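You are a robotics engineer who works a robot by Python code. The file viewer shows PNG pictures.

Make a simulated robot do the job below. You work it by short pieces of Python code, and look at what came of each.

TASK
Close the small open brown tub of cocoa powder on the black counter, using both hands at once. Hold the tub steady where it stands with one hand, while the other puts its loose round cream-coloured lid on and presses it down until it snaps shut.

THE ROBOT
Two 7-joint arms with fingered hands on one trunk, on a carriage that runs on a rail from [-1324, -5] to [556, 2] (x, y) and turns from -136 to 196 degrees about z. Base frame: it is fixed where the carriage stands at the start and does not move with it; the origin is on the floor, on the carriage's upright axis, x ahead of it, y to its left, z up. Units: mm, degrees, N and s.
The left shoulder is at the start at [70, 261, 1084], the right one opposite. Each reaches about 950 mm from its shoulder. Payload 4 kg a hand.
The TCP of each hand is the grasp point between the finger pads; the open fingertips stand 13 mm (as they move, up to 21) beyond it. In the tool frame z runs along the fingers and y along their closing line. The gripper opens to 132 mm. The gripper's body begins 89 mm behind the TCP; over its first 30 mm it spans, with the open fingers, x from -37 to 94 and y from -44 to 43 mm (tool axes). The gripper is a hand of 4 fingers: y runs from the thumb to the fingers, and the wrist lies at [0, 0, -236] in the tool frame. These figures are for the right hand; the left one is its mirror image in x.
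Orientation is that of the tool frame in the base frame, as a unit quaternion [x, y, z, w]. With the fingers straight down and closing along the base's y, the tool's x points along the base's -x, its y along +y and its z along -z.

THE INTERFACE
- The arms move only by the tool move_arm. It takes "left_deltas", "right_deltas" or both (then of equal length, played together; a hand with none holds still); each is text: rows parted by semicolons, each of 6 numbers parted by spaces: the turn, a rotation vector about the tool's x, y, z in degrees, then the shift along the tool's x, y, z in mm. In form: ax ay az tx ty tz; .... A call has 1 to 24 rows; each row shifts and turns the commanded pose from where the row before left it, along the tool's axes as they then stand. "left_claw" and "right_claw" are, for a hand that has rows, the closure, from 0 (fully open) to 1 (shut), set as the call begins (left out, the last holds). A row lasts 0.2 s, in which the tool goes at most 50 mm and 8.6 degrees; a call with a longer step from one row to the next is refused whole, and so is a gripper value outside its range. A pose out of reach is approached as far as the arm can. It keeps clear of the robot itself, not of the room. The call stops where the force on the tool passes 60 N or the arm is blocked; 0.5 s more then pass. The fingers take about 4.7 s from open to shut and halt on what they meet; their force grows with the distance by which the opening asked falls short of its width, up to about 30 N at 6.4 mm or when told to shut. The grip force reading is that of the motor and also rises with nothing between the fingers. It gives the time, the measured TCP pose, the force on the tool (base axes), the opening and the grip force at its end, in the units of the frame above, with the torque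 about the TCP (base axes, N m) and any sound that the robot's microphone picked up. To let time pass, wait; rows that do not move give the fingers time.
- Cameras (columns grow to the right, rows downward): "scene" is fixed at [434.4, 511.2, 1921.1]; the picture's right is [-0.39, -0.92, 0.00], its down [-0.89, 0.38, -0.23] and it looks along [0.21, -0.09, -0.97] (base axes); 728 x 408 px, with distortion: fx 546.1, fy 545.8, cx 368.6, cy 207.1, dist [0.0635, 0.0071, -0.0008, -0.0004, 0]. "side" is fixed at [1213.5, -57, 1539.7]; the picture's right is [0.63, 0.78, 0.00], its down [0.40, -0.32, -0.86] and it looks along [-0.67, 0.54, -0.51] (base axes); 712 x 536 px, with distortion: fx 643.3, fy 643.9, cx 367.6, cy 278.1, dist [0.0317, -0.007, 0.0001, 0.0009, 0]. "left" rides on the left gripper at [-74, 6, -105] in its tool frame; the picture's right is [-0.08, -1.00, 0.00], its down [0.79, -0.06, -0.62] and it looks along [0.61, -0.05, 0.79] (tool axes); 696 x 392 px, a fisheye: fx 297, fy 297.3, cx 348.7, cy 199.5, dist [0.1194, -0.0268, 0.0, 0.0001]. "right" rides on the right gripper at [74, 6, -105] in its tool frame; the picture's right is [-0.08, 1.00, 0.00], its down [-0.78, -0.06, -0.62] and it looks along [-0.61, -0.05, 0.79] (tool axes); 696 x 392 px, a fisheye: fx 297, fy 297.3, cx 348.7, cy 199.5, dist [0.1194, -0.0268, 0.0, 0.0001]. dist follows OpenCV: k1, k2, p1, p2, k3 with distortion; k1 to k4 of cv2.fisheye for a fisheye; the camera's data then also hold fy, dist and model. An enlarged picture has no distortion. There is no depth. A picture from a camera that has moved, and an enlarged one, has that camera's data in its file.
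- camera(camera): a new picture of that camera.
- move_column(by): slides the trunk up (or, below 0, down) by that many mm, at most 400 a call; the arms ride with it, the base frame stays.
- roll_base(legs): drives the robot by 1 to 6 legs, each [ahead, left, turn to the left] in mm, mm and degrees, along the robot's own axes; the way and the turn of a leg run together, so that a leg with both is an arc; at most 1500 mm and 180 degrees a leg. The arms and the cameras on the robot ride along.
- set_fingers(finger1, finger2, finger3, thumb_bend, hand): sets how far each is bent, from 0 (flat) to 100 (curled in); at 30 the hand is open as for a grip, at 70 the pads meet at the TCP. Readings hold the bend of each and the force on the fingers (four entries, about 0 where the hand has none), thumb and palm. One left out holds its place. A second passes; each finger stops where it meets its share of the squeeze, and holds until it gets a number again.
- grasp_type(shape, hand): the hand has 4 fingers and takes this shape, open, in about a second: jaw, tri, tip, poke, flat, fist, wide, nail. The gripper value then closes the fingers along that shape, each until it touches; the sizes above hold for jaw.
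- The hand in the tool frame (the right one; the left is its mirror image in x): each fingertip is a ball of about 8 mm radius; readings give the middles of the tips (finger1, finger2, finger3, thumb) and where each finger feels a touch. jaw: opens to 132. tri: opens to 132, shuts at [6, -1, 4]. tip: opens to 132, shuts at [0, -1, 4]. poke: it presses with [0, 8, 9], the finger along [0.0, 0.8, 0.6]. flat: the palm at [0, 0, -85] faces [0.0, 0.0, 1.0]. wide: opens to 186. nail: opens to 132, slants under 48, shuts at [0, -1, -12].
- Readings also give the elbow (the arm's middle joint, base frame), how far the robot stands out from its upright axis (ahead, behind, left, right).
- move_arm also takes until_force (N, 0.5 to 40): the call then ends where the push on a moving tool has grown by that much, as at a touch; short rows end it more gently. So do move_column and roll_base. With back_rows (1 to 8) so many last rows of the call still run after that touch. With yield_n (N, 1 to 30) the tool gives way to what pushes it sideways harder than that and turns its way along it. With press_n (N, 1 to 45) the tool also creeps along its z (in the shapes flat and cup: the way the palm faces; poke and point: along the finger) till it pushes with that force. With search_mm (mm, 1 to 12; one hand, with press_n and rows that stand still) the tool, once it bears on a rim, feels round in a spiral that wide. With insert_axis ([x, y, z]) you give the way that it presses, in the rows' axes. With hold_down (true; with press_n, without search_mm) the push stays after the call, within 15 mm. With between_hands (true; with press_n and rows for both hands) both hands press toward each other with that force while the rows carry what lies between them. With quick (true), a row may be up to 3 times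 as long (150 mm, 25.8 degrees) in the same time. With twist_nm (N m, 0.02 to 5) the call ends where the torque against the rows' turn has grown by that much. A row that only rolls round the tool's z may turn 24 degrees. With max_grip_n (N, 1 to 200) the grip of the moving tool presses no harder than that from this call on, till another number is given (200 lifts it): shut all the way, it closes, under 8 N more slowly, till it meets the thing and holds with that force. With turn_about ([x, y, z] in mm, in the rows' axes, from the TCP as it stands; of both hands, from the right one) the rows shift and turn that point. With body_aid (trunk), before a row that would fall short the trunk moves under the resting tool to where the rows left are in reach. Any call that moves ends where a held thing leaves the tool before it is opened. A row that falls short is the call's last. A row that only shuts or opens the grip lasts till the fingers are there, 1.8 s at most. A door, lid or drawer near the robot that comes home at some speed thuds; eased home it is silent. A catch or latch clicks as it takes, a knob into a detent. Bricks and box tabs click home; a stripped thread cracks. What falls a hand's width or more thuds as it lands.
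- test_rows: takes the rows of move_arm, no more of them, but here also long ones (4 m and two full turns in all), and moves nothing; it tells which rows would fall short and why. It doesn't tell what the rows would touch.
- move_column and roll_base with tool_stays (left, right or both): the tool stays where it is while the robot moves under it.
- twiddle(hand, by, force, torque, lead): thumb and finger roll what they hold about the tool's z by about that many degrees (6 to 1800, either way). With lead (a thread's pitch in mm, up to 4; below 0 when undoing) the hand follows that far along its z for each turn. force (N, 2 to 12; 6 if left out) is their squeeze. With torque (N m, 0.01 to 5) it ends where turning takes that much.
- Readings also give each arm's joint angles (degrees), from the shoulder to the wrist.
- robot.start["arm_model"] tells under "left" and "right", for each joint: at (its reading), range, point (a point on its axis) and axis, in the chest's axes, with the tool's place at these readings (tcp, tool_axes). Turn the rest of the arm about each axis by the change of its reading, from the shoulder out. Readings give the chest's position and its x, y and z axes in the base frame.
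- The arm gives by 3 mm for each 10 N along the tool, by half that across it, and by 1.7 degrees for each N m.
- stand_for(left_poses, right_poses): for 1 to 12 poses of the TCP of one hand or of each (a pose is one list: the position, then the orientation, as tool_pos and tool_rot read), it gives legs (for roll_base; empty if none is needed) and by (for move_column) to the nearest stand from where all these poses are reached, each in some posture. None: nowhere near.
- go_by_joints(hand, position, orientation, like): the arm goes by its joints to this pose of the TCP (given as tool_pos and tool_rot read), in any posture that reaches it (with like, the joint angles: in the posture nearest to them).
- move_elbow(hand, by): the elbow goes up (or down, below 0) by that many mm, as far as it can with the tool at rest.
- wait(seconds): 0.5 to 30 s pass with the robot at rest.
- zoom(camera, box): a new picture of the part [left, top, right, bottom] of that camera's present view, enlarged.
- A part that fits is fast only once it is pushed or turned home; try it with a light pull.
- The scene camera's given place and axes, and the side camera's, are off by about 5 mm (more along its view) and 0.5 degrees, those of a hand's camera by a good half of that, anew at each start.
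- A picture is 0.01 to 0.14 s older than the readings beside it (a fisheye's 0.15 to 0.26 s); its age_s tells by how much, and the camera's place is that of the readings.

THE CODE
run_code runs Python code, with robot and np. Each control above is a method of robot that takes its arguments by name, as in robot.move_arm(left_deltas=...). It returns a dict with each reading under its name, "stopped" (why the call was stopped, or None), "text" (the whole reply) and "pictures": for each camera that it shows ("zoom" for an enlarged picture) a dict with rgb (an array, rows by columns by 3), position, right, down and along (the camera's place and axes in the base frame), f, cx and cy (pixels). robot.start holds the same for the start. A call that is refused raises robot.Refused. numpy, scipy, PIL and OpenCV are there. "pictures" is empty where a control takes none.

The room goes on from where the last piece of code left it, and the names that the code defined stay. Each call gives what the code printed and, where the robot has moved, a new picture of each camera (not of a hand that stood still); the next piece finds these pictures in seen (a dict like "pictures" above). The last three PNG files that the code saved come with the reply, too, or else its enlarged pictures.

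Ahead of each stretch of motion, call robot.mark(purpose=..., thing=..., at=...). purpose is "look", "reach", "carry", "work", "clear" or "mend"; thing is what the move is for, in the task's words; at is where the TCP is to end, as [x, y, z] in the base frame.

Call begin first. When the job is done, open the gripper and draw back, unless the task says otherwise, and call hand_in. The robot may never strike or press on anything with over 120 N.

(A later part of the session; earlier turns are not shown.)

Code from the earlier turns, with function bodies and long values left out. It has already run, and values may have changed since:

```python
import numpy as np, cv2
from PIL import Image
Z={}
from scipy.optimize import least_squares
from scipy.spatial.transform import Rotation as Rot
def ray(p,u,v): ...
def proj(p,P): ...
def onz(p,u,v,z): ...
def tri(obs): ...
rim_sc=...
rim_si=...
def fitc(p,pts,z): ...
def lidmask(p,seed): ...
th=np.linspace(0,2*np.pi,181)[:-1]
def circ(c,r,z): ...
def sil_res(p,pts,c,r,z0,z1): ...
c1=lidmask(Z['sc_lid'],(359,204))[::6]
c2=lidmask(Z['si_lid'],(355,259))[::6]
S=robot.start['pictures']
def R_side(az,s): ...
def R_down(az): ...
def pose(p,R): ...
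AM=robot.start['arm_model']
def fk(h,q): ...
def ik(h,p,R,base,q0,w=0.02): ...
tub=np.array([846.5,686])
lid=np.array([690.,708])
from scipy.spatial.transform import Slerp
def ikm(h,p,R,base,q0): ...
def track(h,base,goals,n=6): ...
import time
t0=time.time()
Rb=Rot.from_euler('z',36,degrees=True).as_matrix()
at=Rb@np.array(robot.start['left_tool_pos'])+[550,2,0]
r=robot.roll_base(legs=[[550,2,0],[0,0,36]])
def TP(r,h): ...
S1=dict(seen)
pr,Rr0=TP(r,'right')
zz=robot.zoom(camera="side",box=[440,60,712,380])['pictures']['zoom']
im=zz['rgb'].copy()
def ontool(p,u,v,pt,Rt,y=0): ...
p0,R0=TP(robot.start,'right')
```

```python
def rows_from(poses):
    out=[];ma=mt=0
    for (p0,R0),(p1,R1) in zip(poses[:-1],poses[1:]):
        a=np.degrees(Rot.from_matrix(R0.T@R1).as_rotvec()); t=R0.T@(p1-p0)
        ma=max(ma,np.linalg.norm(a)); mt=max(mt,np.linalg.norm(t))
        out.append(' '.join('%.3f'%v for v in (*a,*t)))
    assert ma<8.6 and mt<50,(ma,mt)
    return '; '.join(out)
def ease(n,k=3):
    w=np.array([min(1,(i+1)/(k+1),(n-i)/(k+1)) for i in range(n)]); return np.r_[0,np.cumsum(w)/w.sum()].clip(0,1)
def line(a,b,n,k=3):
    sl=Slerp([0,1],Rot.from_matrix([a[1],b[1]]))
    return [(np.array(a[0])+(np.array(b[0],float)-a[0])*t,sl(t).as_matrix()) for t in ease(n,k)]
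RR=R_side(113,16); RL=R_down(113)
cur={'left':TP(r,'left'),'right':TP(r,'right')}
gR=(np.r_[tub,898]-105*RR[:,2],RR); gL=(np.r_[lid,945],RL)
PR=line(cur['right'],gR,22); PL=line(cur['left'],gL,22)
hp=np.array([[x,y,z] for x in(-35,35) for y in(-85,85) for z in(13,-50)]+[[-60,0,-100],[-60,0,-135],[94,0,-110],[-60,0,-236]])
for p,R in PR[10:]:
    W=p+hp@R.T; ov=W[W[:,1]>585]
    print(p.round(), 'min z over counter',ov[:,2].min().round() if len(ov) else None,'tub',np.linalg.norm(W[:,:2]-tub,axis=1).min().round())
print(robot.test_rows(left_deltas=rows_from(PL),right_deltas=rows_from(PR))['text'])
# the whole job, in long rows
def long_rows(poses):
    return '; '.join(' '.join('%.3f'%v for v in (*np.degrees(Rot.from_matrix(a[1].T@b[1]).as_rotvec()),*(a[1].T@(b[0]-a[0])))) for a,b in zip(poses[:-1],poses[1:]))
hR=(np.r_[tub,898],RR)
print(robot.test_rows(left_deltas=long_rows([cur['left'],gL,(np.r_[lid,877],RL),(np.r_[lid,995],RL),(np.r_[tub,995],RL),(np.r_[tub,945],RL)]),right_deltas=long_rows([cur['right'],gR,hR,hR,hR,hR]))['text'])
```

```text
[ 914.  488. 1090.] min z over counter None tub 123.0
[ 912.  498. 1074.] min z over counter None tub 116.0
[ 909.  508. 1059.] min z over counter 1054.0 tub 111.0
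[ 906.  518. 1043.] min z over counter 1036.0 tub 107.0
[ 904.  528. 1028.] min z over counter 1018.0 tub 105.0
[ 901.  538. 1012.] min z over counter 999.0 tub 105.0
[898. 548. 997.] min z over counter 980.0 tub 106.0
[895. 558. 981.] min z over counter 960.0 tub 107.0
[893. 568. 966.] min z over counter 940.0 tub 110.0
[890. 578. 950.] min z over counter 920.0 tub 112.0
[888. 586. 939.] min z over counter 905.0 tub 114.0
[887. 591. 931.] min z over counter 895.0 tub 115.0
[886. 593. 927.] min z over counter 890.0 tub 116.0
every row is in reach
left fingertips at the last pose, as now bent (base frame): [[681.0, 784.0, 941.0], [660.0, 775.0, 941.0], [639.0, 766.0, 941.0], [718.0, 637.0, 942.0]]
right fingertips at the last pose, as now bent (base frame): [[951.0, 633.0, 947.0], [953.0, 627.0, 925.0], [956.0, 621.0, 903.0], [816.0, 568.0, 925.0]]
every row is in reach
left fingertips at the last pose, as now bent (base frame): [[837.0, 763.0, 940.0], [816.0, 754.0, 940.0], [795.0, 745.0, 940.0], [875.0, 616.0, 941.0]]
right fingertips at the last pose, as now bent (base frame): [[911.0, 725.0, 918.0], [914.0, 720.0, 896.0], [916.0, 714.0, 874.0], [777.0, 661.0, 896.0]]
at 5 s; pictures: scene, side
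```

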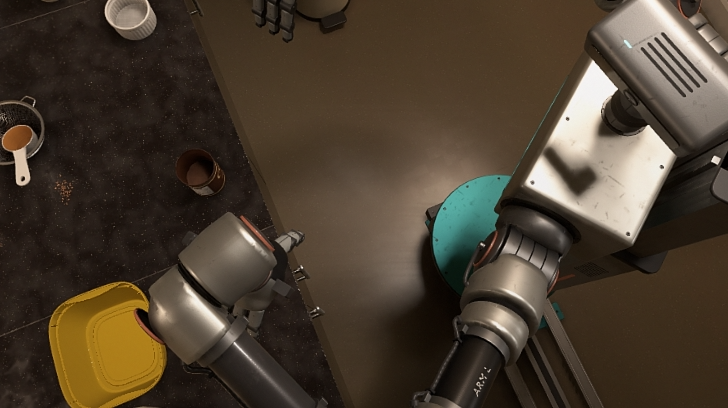

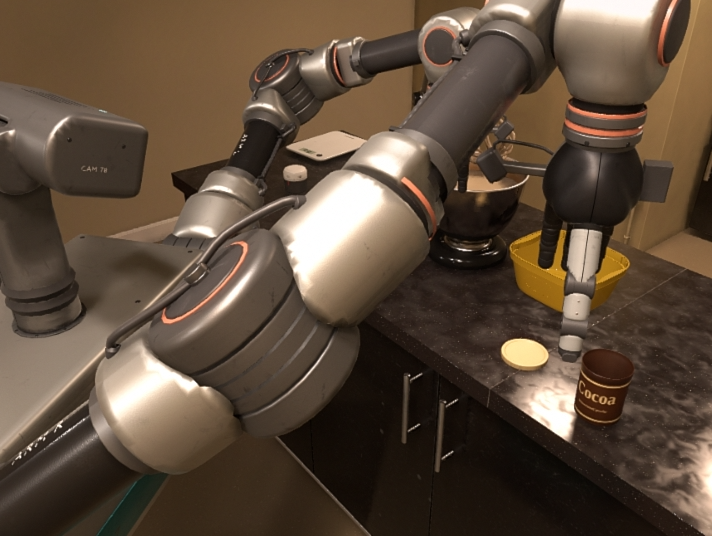

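```python
robot.mark(purpose="reach",thing="cream-coloured lid (left hand) and tub of cocoa powder (right hand)",at=[float(x) for x in gL[0]])
r=robot.move_arm(left_deltas=rows_from(PL),right_deltas=rows_from(PR),left_claw=0.24,right_claw=0.15)
print(r['text'])
cmd={'left':gL,'right':gR}
```

```text
clock: 9.9
left_tool_pos: [688.1, 708.0, 946.5]
left_tool_rot: [-0.202, 0.979, 0.001, -0.001]
left_wrist_force: [0.8, -0.1, -0.1]
left_wrist_torque: [0.01, -0.04, 0.0]
left_width: 99.3
left_gripper_force: 0.0
left_shape: jaw
left_bend: [40.0, 40.0, 40.0, 40.0]
left_finger forces: [0.0, 0.0, 0.0, 0.1, 0.1, 0.0]
left_fingertips: [[-23.0, 57.3, 5.1], [-0.3, 58.0, 5.8], [23.2, 58.3, 4.6], [0.1, -60.0, 3.8]]
left_joint angles: [-34.1, 124.2, 20.5, 85.4, -60.0, 75.8, -95.5]
left_elbow: [387.4, 585.3, 1248.3]
right_tool_pos: [887.2, 592.9, 926.1]
right_tool_rot: [0.438, 0.667, 0.334, -0.501]
right_wrist_force: [0.7, 0.5, -0.9]
right_wrist_torque: [-0.02, -0.03, 0.02]
right_width: 109.1
right_gripper_force: 0.0
right_shape: jaw
right_bend: [36.0, 36.0, 36.0, 37.0]
right_finger forces: [0.0, 0.0, 0.0, 0.0, 0.0, 0.1]
right_fingertips: [[22.7, 64.4, 5.4], [0.3, 63.6, 4.8], [-22.8, 64.6, 4.9], [0.4, -66.0, 4.1]]
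right_joint angles: [101.6, -1.7, -115.6, 84.9, 132.3, 9.0, 63.9]
right_elbow: [1031.8, 85.0, 1143.1]
left joints allow a turn about the tool's z of: [80.0, -280.0]
right joints allow a turn about the tool's z of: [140.0, -270.0]
trunk travel left (down, up): [-561.0, 379.0]
robot x, y, heading: [548.7, 4.0, 36.5]
stands out: [699.0, 1750.0, 1331.0, 326.0]
chest position: [548.9, 1.8, 1084.1]
chest axes: [[0.8036, 0.5952, 0.0], [-0.5952, 0.8036, 0.0001], [0.0, -0.0001, 1.0]]
at 10 s; pictures: scene, right, left, side
```

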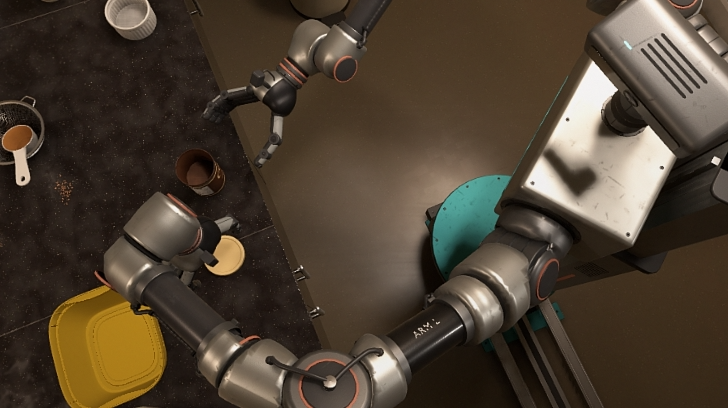

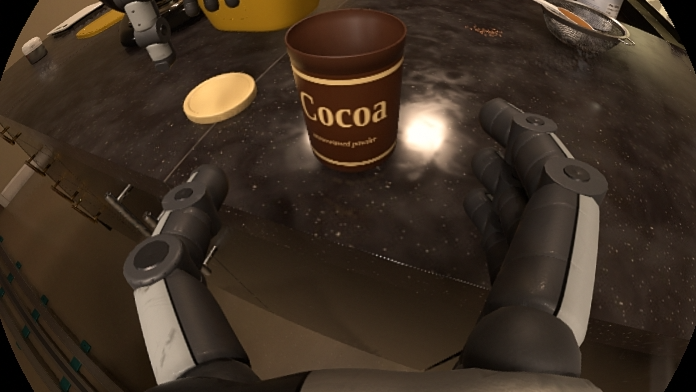

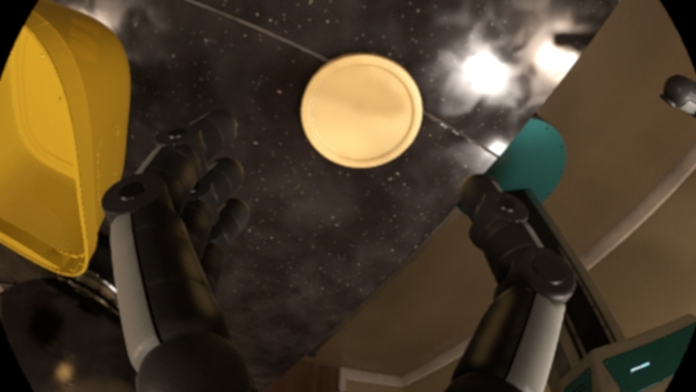

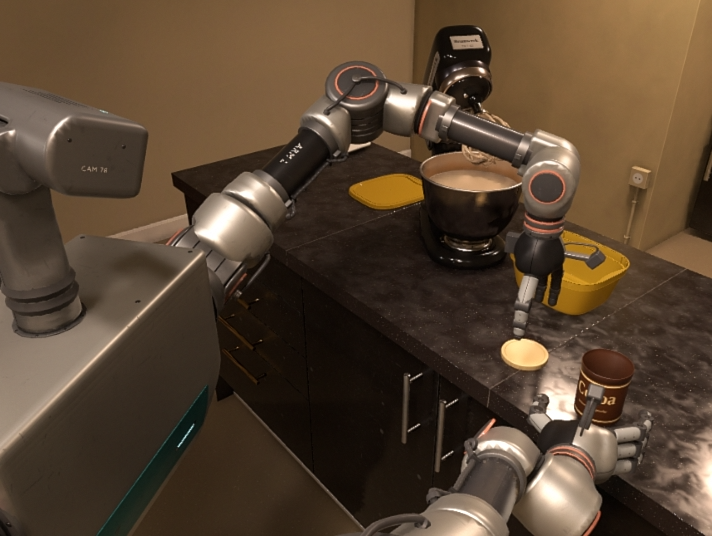

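```python
S2=dict(seen); r2=r
Z['l_lid']=robot.zoom(camera="left",box=[270,40,454,180])['pictures']['zoom']
Z['r_tub']=robot.zoom(camera="right",box=[255,0,440,185])['pictures']['zoom']
Z['r_lid']=robot.zoom(camera="right",box=[165,55,275,140])['pictures']['zoom']
def over(p,Ps,step=4):
    im=p['rgb'].copy()
    for P in Ps:
        for u,v in proj(p,P)[::step]:
            if abs(u)<5000 and abs(v)<5000: cv2.circle(im,(int(round(u)),int(round(v))),1,(0,255,0),-1)
    return im
for k,f in (('l_lid','a'),('r_tub','b'),('r_lid','c')):
    p=Z[k]; print(k,p['rgb'].shape,{a:b for a,b in p.items() if a!='rgb'})
    Image.fromarray(over(p,[circ(tub,36,950),circ(tub,34.3,857),circ(lid,39,866),circ(lid,39,857)])).save(f+'.png')
```

```text
l_lid (696, 696, 3) {'position': array([ 754.6,  741.5, 1050.8]), 'right': array([ 0.4647, -0.8854, -0.0012]), 'down': array([-0.695 , -0.3656,  0.619 ]), 'along': array([-0.5485, -0.2868, -0.7853]), 'f': 1024.2, 'cx': 295.0, 'cy': 684.9, 'age_s': 0.168}
r_tub (696, 696, 3) {'position': array([ 923.3,  521.8, 1025.2]), 'right': array([ 0.9255,  0.3726, -0.0672]), 'down': array([ 0.266 , -0.7661, -0.5851]), 'along': array([-0.2695,  0.5237, -0.8082]), 'f': 966.4, 'cx': 352.6, 'cy': 742.9, 'age_s': 0.215}
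r_lid (696, 696, 3) {'position': array([ 923.3,  521.8, 1025.2]), 'right': array([ 0.9255,  0.3726, -0.0672]), 'down': array([ 0.266 , -0.7661, -0.5851]), 'along': array([-0.2695,  0.5237, -0.8082]), 'f': 1482.3, 'cx': 1072.0, 'cy': 920.7, 'age_s': 0.215}
at 10 s; pictures: a.png, b.png, c.png
```

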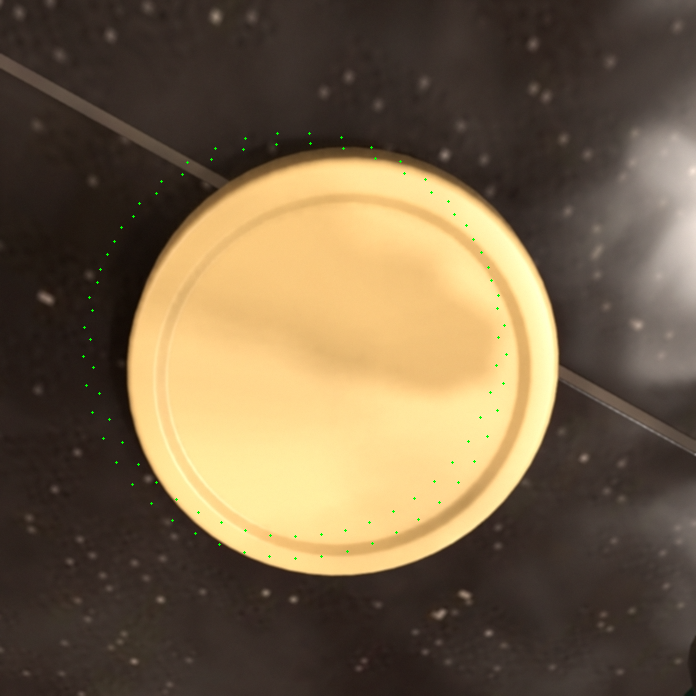

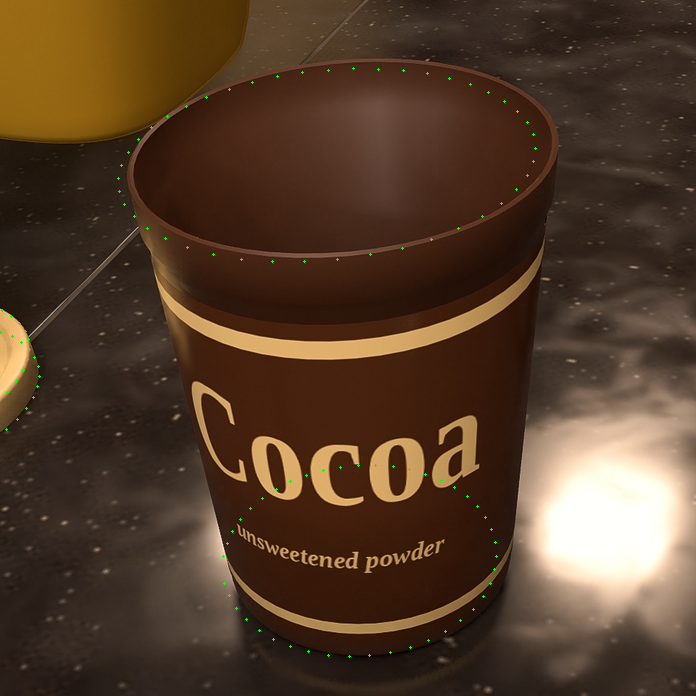

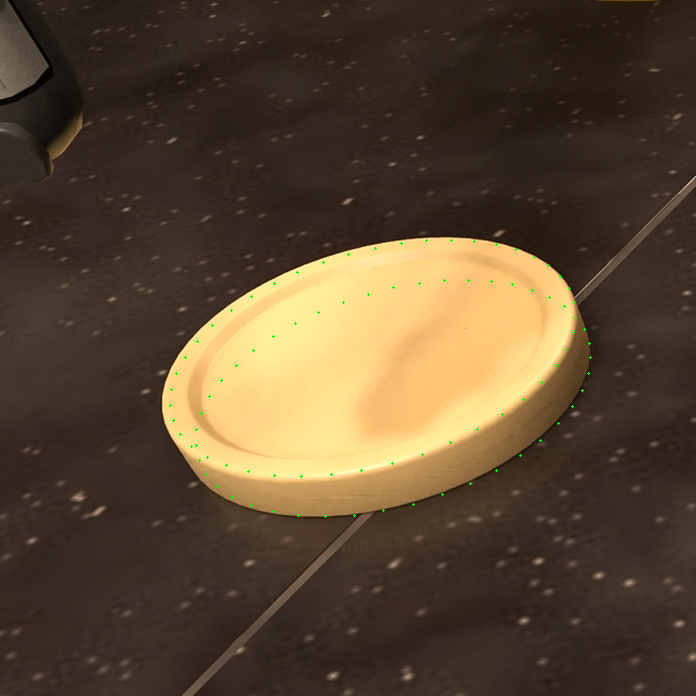

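```python
def tips(r,h):
    p,R=TP(r,h); return p+np.array(r[h+'_fingertips'])@R.T
def overtips(p,r,hs=('left','right'),im=None):
    im=p['rgb'].copy() if im is None else im
    for h in hs:
        for T in tips(r,h):
            d=T-p['position']
            if d@p['along']<5: continue
            d/=np.linalg.norm(d); a=np.cross(d,[0.1,0.2,1]); a/=np.linalg.norm(a); b=np.cross(d,a)
            for u,v in proj(p,np.vstack([T,T+8*(np.outer(np.cos(th[::8]),a)+np.outer(np.sin(th[::8]),b))])):
                if abs(u)<5000 and abs(v)<5000: cv2.circle(im,(int(round(u)),int(round(v))),1,(0,255,255),-1)
    return im
def gam(p,g=0.55):
    q=dict(p); q['rgb']=(255*(p['rgb']/255.)**g).astype(np.uint8); return q
za=robot.zoom(camera="side",box=[470,270,600,380])['pictures']['zoom']
zb=robot.zoom(camera="scene",box=[150,200,290,300])['pictures']['zoom']
zc=robot.zoom(camera="right",box=[110,0,270,130])['pictures']['zoom']
zd=robot.zoom(camera="side",box=[515,375,665,485])['pictures']['zoom']
ze=robot.zoom(camera="scene",box=[170,80,310,180])['pictures']['zoom']
def pad(im,w,h): o=np.zeros((h,w,3),np.uint8); o[:im.shape[0],:im.shape[1]]=im; return o
Image.fromarray(np.vstack([np.hstack([pad(overtips(gam(za),r),728,539),pad(overtips(gam(zd),r),728,539)]),np.hstack([overtips(gam(zb),r),overtips(gam(ze),r)])])).save('a.png')
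Image.fromarray(overtips(gam(zc),r)).save('b.png')
Image.fromarray(np.vstack([overtips(gam(S2['left']),r),overtips(gam(S2['right']),r)])).resize((1392,1568)).save('c.png')
```

```text
at 10 s; pictures: a.png, b.png, c.png
```

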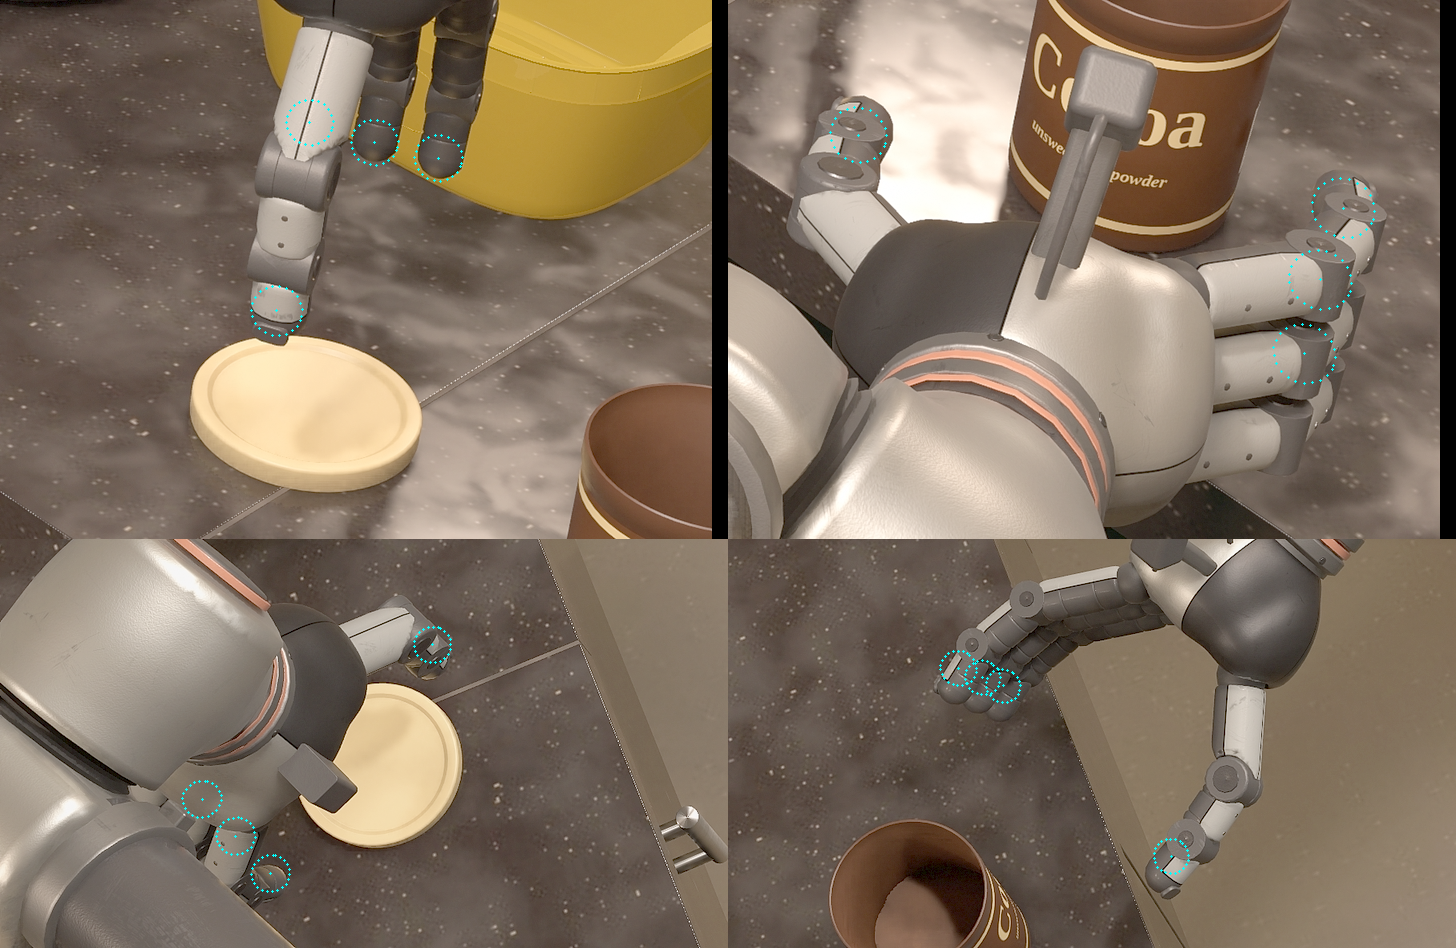

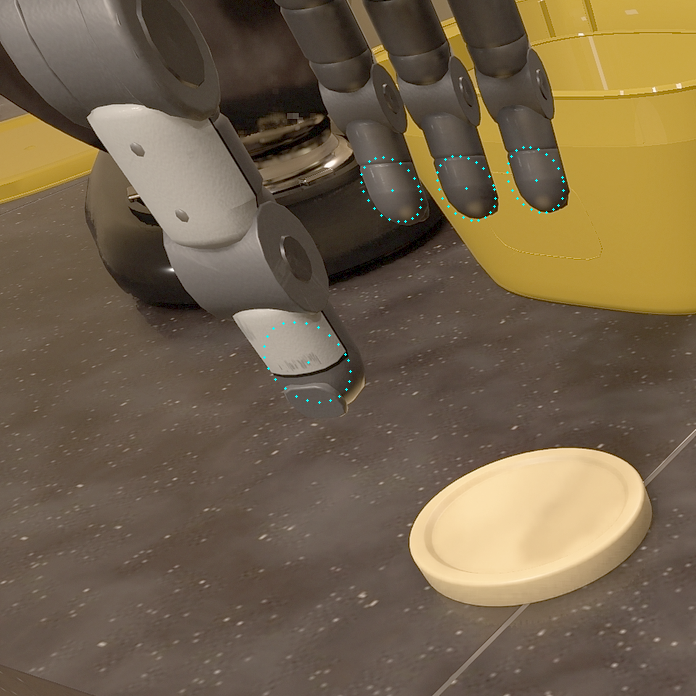

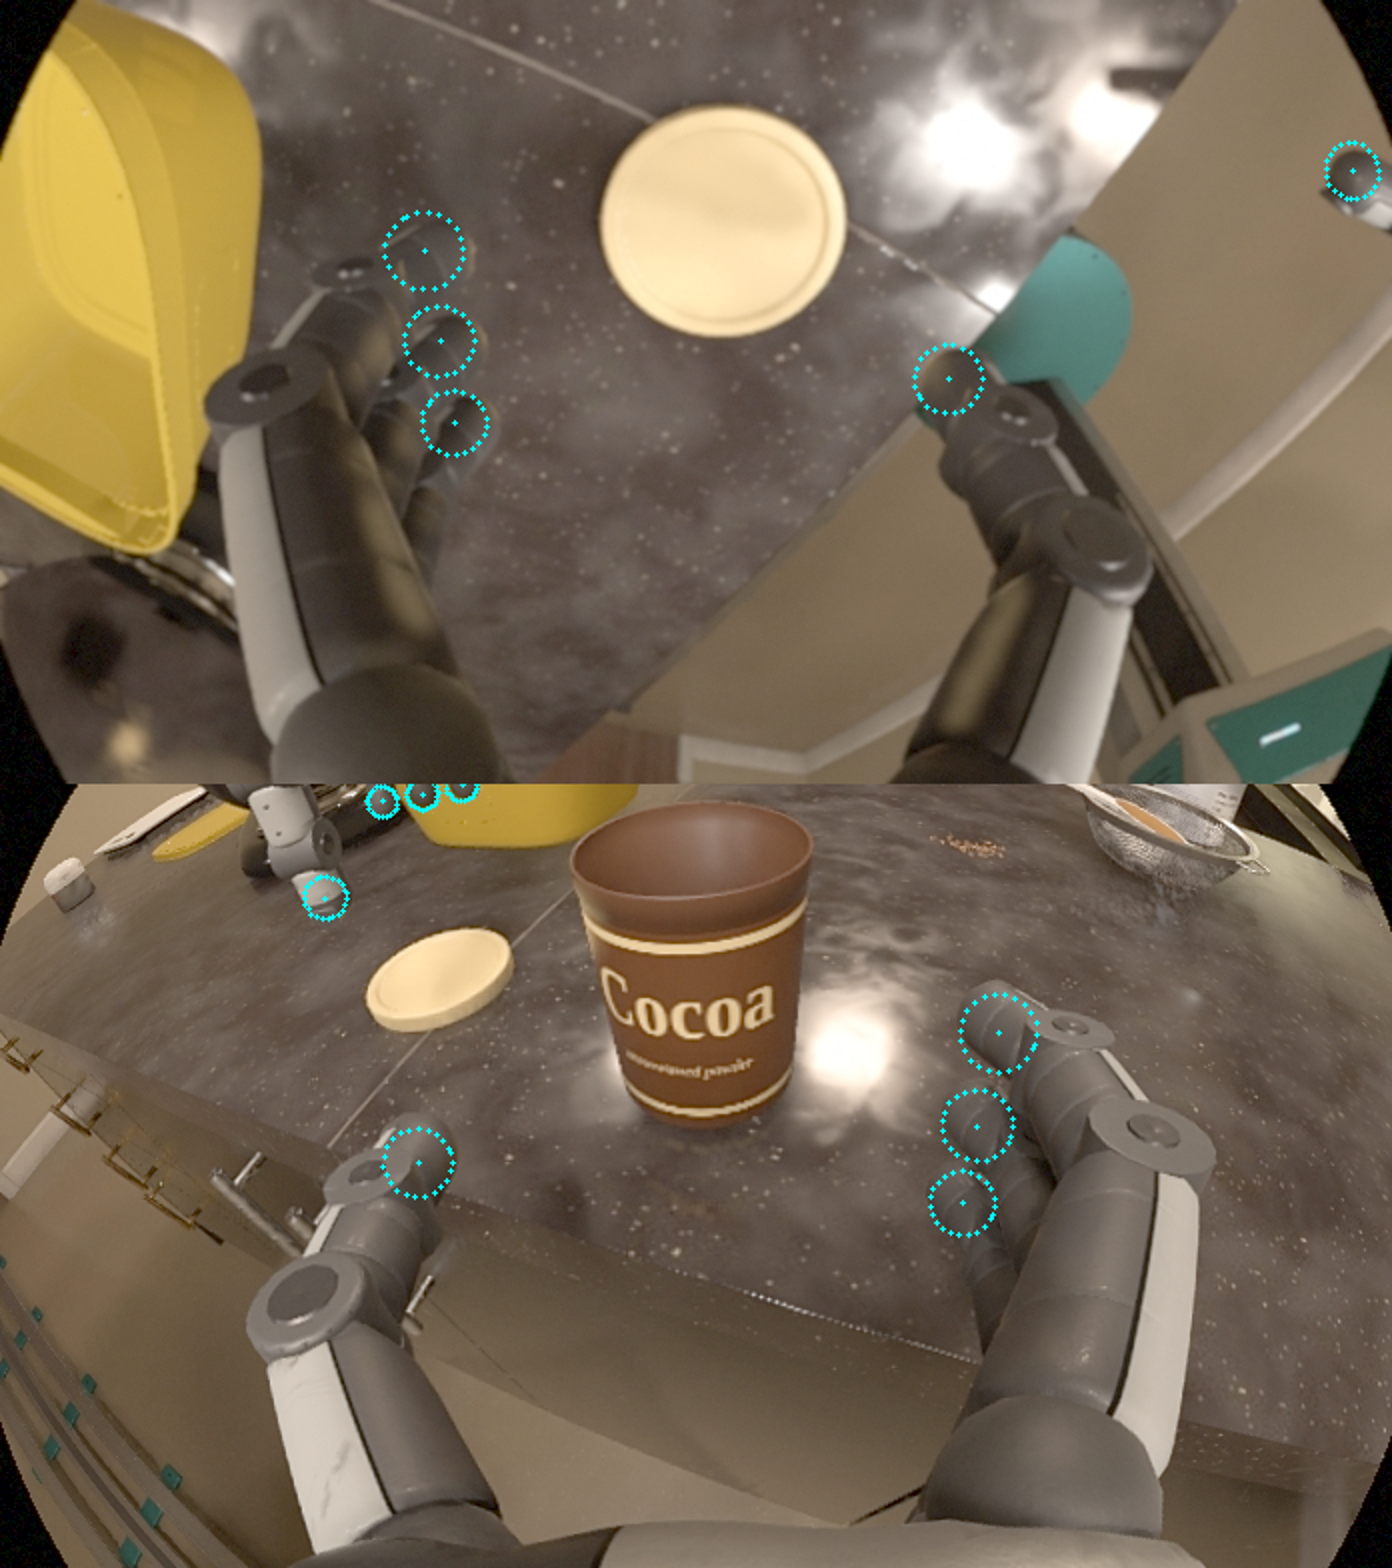

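```python
def corr(p,e):
    q=dict(p); B=np.stack([p['right'],p['down'],p['along']],1)
    B2=B@Rot.from_rotvec(np.radians(e[3:6])).as_matrix()
    q['position']=np.array(p['position'])+B@e[:3]; q['right'],q['down'],q['along']=B2.T; return q
TL=tips(r2,'left'); TR=tips(r2,'right')
pobs=[('side',za,TL[0],(440,156)),('side',za,TL[1],(377,140)),('side',za,TL[3],(276,310)),
('side',zd,TR[3],(134,125)),('side',zd,TR[0],(617,200)),
('scene',zb,TL[3],(425,123)),('scene',ze,TR[3],(435,337)),('scene',ze,TR[0],(226,147)),('scene',ze,TR[1],(250,155)),('scene',ze,TR[2],(271,164)),
('right',zc,TL[0],(540,183)),('right',zc,TL[1],(469,188)),('right',zc,TL[2],(398,195)),('right',zc,TL[3],(319,366)),
('left',S2['left'],TL[0],(216,130)),('left',S2['left'],TL[1],(224.5,175)),('left',S2['left'],TL[2],(232.5,215)),('left',S2['left'],TL[3],(476.5,192.5)),('left',S2['left'],TR[3],(677.5,88.5)),
('right',S2['right'],TR[0],(500,119)),('right',S2['right'],TR[1],(489.5,167)),('right',S2['right'],TR[2],(481.5,206.5)),('right',S2['right'],TR[3],(210.5,183))]
c3=lidmask(Z['l_lid'],(345,370))[::25]; c3=c3[c3[:,1]>260]
c4=lidmask(Z['r_lid'],(370,370))[::25]
c1b=c1[::3]; c1b=c1b[(c1b[:,0]-359)+(c1b[:,1]-204)<40]
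lobs=[('scene',Z['sc_lid'],c1b),('side',Z['si_lid'],c2[::3]),('left',Z['l_lid'],c3),('right',Z['r_lid'],c4)]
rim_r=[(127,178),(137,145),(170,113),(230,83),(300,65),(375,59),(450,66),(510,83),(547,110),(559,140),(548,172),(510,205),(450,233),(370,252),(290,258),(220,251),(165,230),(137,205)]
tobs=[('scene',Z['sc_tub'],np.array(rim_sc,float)),('side',Z['si_tub'],np.array(rim_si,float)),('right',Z['r_tub'],np.array(rim_r,float))]
def hull_d(uv,pts):
    from scipy.spatial import ConvexHull
    eq=ConvexHull(uv).equations; return (pts@eq[:,:2].T+eq[:,2]).max(1)
cams=['scene','side','left','right']
def mmpp(p,X): return np.linalg.norm(X-p['position'])/p['f']
def resid(x):
    E=dict(zip(cams,x[:24].reshape(4,6))); zc_,lx,ly,lr,lh,tx,ty,tr,tz=x[24:]
    o=[E[c]/(np.array([4,4,6,.4,.4,.4])*(1 if c in('scene','side') else .55)) for c in cams]
    for c,p,X,uv in pobs: o.append((proj(corr(p,E[c]),X)[0]-uv)*mmpp(p,X)/1.0)
    for c,p,pts in lobs:
        uv=proj(corr(p,E[c]),np.vstack([circ((lx,ly),lr,zc_),circ((lx,ly),lr,zc_+lh-1),circ((lx,ly),lr-1,zc_+lh)]))
        o.append(hull_d(uv,pts)*mmpp(p,np.array([lx,ly,zc_]))/0.7)
    for c,p,pts in tobs:
        o.append(hull_d(proj(corr(p,E[c]),circ((tx,ty),tr,tz)),pts)*mmpp(p,np.array([tx,ty,tz]))/0.6)
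    return np.concatenate(o)
sol=least_squares(resid,np.r_[np.zeros(24),857,690,708,39,10,846,686,36,950],loss='soft_l1')
E=dict(zip(cams,sol.x[:24].reshape(4,6)))
np.set_printoptions(suppress=True,linewidth=150)
print(sol.x[:24].reshape(4,6).round(2)); print(sol.x[24:].round(1))
print(np.sqrt(np.diag(np.linalg.inv(sol.jac.T@sol.jac)))[24:].round(2)); print(sol.fun[24:24+2*len(pobs)].round(1))
```

```text
[[  0.18  -7.47 -10.66   0.08   0.27  -0.29]
 [ -0.78   1.22  -1.94   0.08  -0.01   0.21]
 [ -1.6   -1.81  -0.45  -0.07  -0.02   0.06]
 [ -0.68   1.67  -0.88   0.07  -0.22   0.35]]
[862.8 693.6 701.8  38.9   8.6 850.8 680.7  36.1 952.9]
[0.51 0.46 0.41 0.16 0.34 0.35 0.47 0.15 0.48]
[-0.1 -0.3 -0.4 -0.1  1.  -0.8 -0.1  1.7  0.3  0.4  0.3 -0.6  1.  -0.8  0.6  0.5  0.5  1.1  0.   0.4 -0.2 -0.4  0.7  1.3 -0.6 -0.8 -0.8 -0.7 -0.2
 -0.3 -0.6 -0.5 -1.2 -0.3  0.   0.1 -0.2 -0.3 -0.1  0.6  0.  -0.2  0.5 -0.6  0.7  1.9]
at 10 s; pictures: none, as the robot has not moved
```

```python
ZC,lx,ly,LR,LH,tx,ty,TRAD,TZ=sol.x[24:]; lid=np.array([lx,ly]); tub=np.array([tx,ty])
hR=(np.r_[tub,901.5]-RR@np.array([0,-1,3.5]),RR)
hL=(np.r_[lid,882]-RL@np.array([0,-1,0]),RL)
robot.mark(purpose="reach",thing="cream-coloured lid (left hand) and tub of cocoa powder (right hand)",at=[float(hL[0][0]),float(hL[0][1]),876.5])
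r=robot.move_arm(left_deltas=rows_from(line(TP(r,'left'),hL,7)),right_deltas=rows_from(line(TP(r,'right'),hR,7)),left_claw=0.31,right_claw=0.27)
def brief(r):
    print('stopped:',r['stopped'],'clock',r['clock'])
    for h in ('left','right'):
        print(h,*[f"{k}={r.get(h+'_'+k)}" for k in ('tool_pos','tool_rot','wrist_force','wrist_torque','width','gripper_force','finger forces','fingertips')])
    std=set(robot.start)
    print({k:v for k,v in r.items() if k not in std})
brief(r)
if not r['stopped'] and abs(r['left_wrist_force'][2])<2:
    r=robot.move_arm(left_deltas='; '.join(['0 0 0 0 0 1.2']*9),until_force=2)
    brief(r)
```

```text
stopped: None clock 11.7
left tool_pos=[695.7, 701.6, 881.7] tool_rot=[-0.197, 0.98, -0.002, 0.001] wrist_force=[-0.4, -0.1, 0.9] wrist_torque=[-0.04, -0.02, 0.01] width=89.8 gripper_force=0.0 finger forces=[0.1, 0.0, 0.1, 0.1, 0.1, 0.0] fingertips=[[-23.0, 52.9, 5.7], [0.4, 53.0, 6.0], [23.2, 53.3, 6.5], [0.3, -55.2, 3.7]]
right tool_pos=[852.4, 678.0, 901.7] tool_rot=[0.444, 0.665, 0.33, -0.502] wrist_force=[-0.5, 0.5, 0.5] wrist_torque=[-0.02, -0.02, -0.01] width=95.4 gripper_force=0.0 finger forces=[0.1, 0.0, 0.0, 0.0, 0.1, 0.0] fingertips=[[22.1, 55.8, 5.0], [0.3, 55.9, 5.4], [-23.1, 56.0, 4.6], [-0.1, -57.9, 4.0]]
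{"left joints allow a turn about the tool's z of": [80.0, -280.0], "right joints allow a turn about the tool's z of": [140.0, -360.0]}
stopped: stopped in row 7 (left hand): the force on the tool changed by as much as was asked; the commanded pose now lies on the row's line, as far along as the tool got clock 13.6
left tool_pos=[694.5, 702.0, 875.3] tool_rot=[-0.197, 0.98, -0.001, 0.002] wrist_force=[-0.3, -0.1, -0.2] wrist_torque=[0.01, 0.01, 0.0] width=89.9 gripper_force=0.1 finger forces=[0.1, 0.0, 0.1, 0.1, 0.1, 0.1] fingertips=[[-23.0, 52.9, 5.7], [0.4, 53.0, 6.0], [23.2, 53.3, 6.5], [0.3, -55.2, 3.7]]
right tool_pos=[852.3, 678.0, 902.0] tool_rot=[0.445, 0.664, 0.331, -0.502] wrist_force=[0.1, 0.0, -0.7] wrist_torque=[0.03, -0.01, 0.01] width=95.4 gripper_force=0.2 finger forces=[0.0, 0.1, 0.0, 0.0, 0.0, 0.0] fingertips=[[22.1, 55.8, 5.0], [0.3, 55.9, 5.4], [-23.1, 56.0, 4.6], [-0.1, -57.9, 4.0]]
{"left joints allow a turn about the tool's z of": [80.0, -280.0], 'stopped in row 7 (left hand)': "the force on the tool changed by as much as was asked; the commanded pose now lies on the row's line, as far along as the tool got"}
at 14 s; pictures: scene, right, left, side
```

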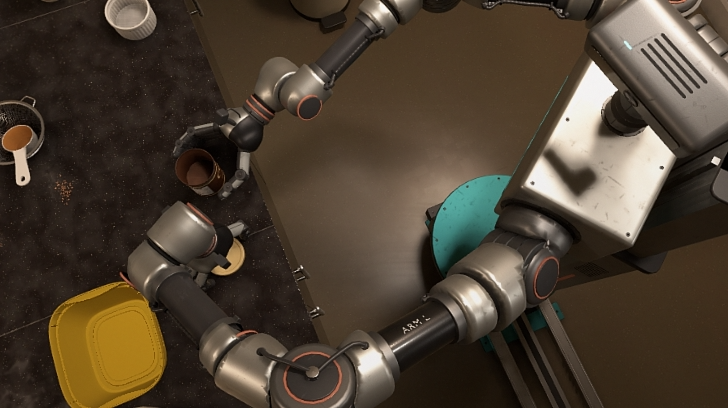

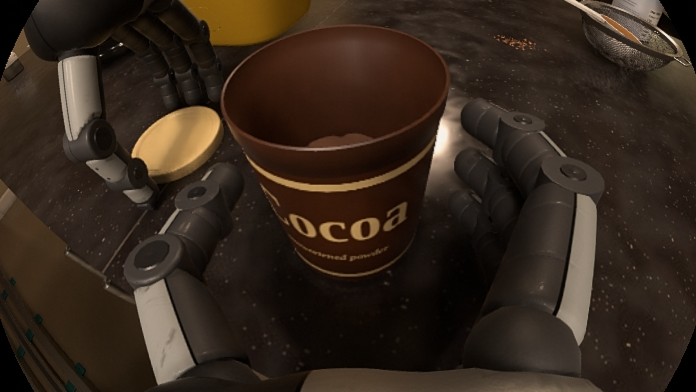

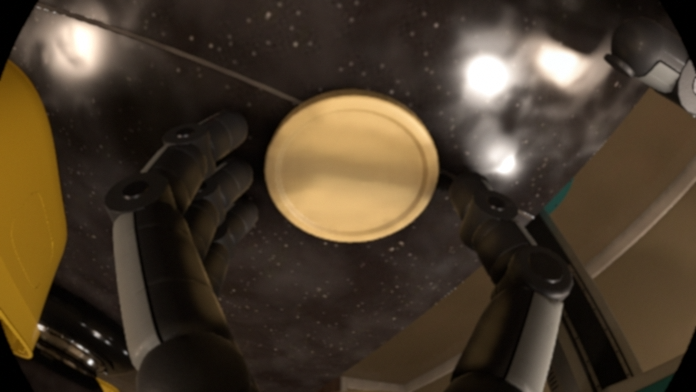

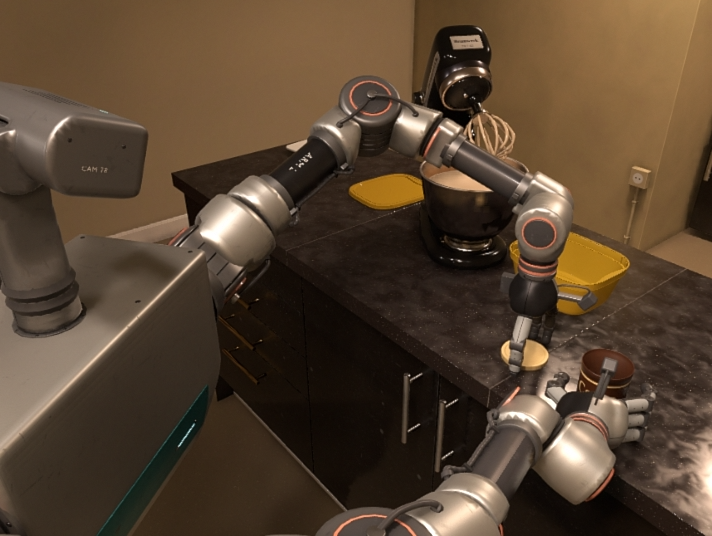

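```python
S3=dict(seen); r3=r
Z['l3']=robot.zoom(camera="left",box=[190,60,510,270])['pictures']['zoom']
Z['r3']=robot.zoom(camera="right",box=[200,10,490,290])['pictures']['zoom']
Z['r3l']=robot.zoom(camera="right",box=[105,65,245,220])['pictures']['zoom']
for k,c,f in (('l3','left','a'),('r3','right','b'),('r3l','right','c')):
    p=corr(gam(Z[k]),E[c])
    Image.fromarray(overtips(p,r,im=over(p,[circ(tub,TRAD,TZ),circ(lid,LR,ZC+LH),circ(lid,LR,ZC)]))).save(f+'.png')
```

```text
at 14 s; pictures: a.png, b.png, c.png
```

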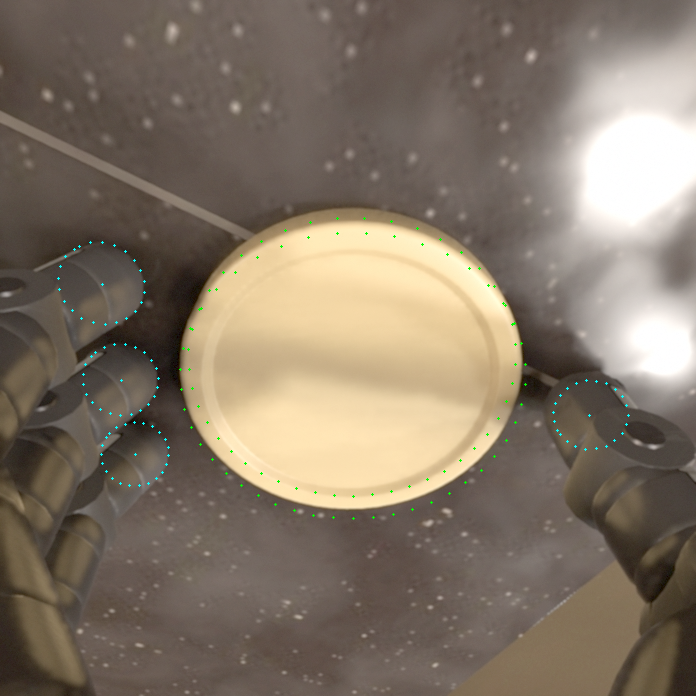

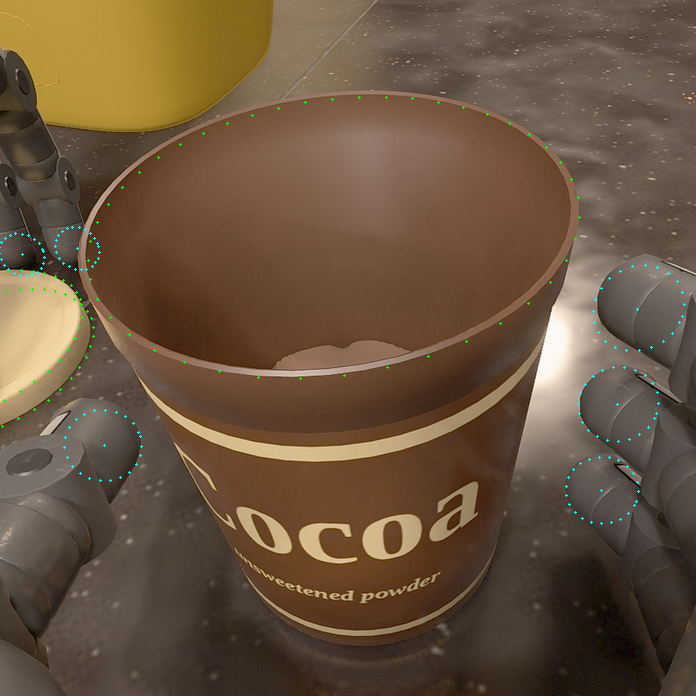

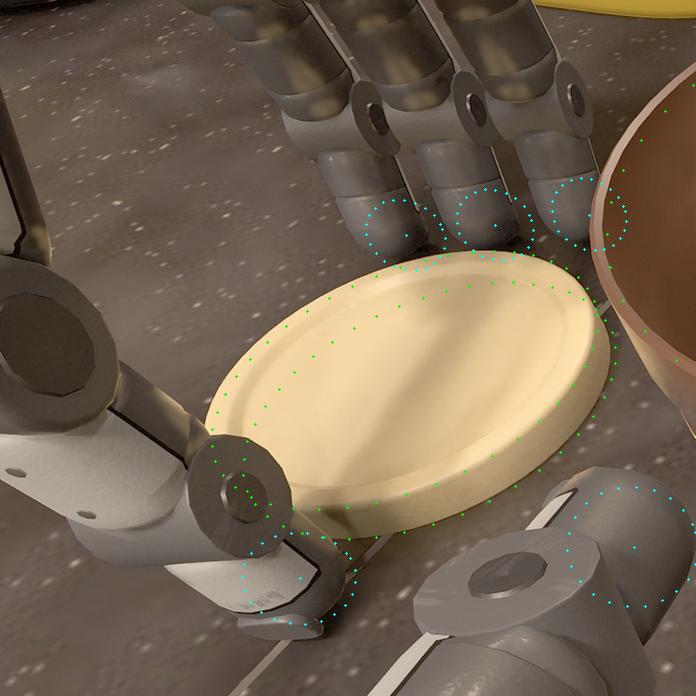

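```python
robot.mark(purpose="reach",thing="cream-coloured lid (left hand) and tub of cocoa powder (right hand)",at=r['left_tool_pos'])
z0='; '.join(['0 0 0 0 0 0']*6)
r=robot.move_arm(left_deltas=z0,right_deltas=z0,left_claw=1.0,right_claw=1.0,max_grip_n=12)
brief(r)
Z['l4']=robot.zoom(camera="left",box=[190,60,510,270])['pictures']['zoom']
Z['r4']=robot.zoom(camera="right",box=[200,10,490,290])['pictures']['zoom']
Z['r4l']=robot.zoom(camera="right",box=[105,65,245,220])['pictures']['zoom']
for k,c,f in (('l4','left','a'),('r4','right','b'),('r4l','right','c')):
    p=corr(gam(Z[k]),E[c])
    Image.fromarray(overtips(p,r,im=over(p,[circ(tub,TRAD,TZ),circ(lid,LR,ZC+LH),circ(lid,LR,ZC)]))).save(f+'.png')
```

```text
stopped: None clock 16.6
left tool_pos=[694.5, 701.4, 875.6] tool_rot=[-0.197, 0.98, -0.003, 0.002] wrist_force=[-0.2, 0.0, 0.8] wrist_torque=[-0.08, -0.02, 0.0] width=70.5 gripper_force=11.6 finger forces=[4.4, 3.1, 4.3, 0.0, 11.4, 0.0] fingertips=[[-22.9, 38.1, 5.7], [0.7, 45.0, 6.1], [22.7, 38.0, 6.6], [0.7, -48.4, 4.5]]
right tool_pos=[852.3, 677.9, 901.9] tool_rot=[0.444, 0.664, 0.331, -0.502] wrist_force=[-0.5, 0.1, -0.4] wrist_torque=[-0.02, -0.02, 0.01] width=63.0 gripper_force=11.8 finger forces=[3.7, 3.9, 3.8, 0.1, 11.5, 0.0] fingertips=[[22.6, 37.7, 4.9], [0.4, 36.6, 6.1], [-23.1, 37.3, 4.8], [0.2, -44.0, 3.6]]
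{'left_mean force': [0.11, 0.02, 0.85], 'left_touch': [[-20.5, 33.5, 4.8], [-0.8, 39.2, 6.1], [19.4, 33.2, 5.8], [-0.3, -41.9, 5.7]], 'right_mean force': [-0.19, 0.24, 0.01], 'right_touch': [[22.8, 30.2, 2.1], [-0.6, 31.2, 5.3], [-22.0, 31.4, 4.5], [0.7, -37.7, 3.2]], "left joints allow a turn about the tool's z of": [80.0, -280.0], "right joints allow a turn about the tool's z of": [140.0, -360.0]}
at 17 s; pictures: scene, right, left, side, a.png, b.png, c.png
```

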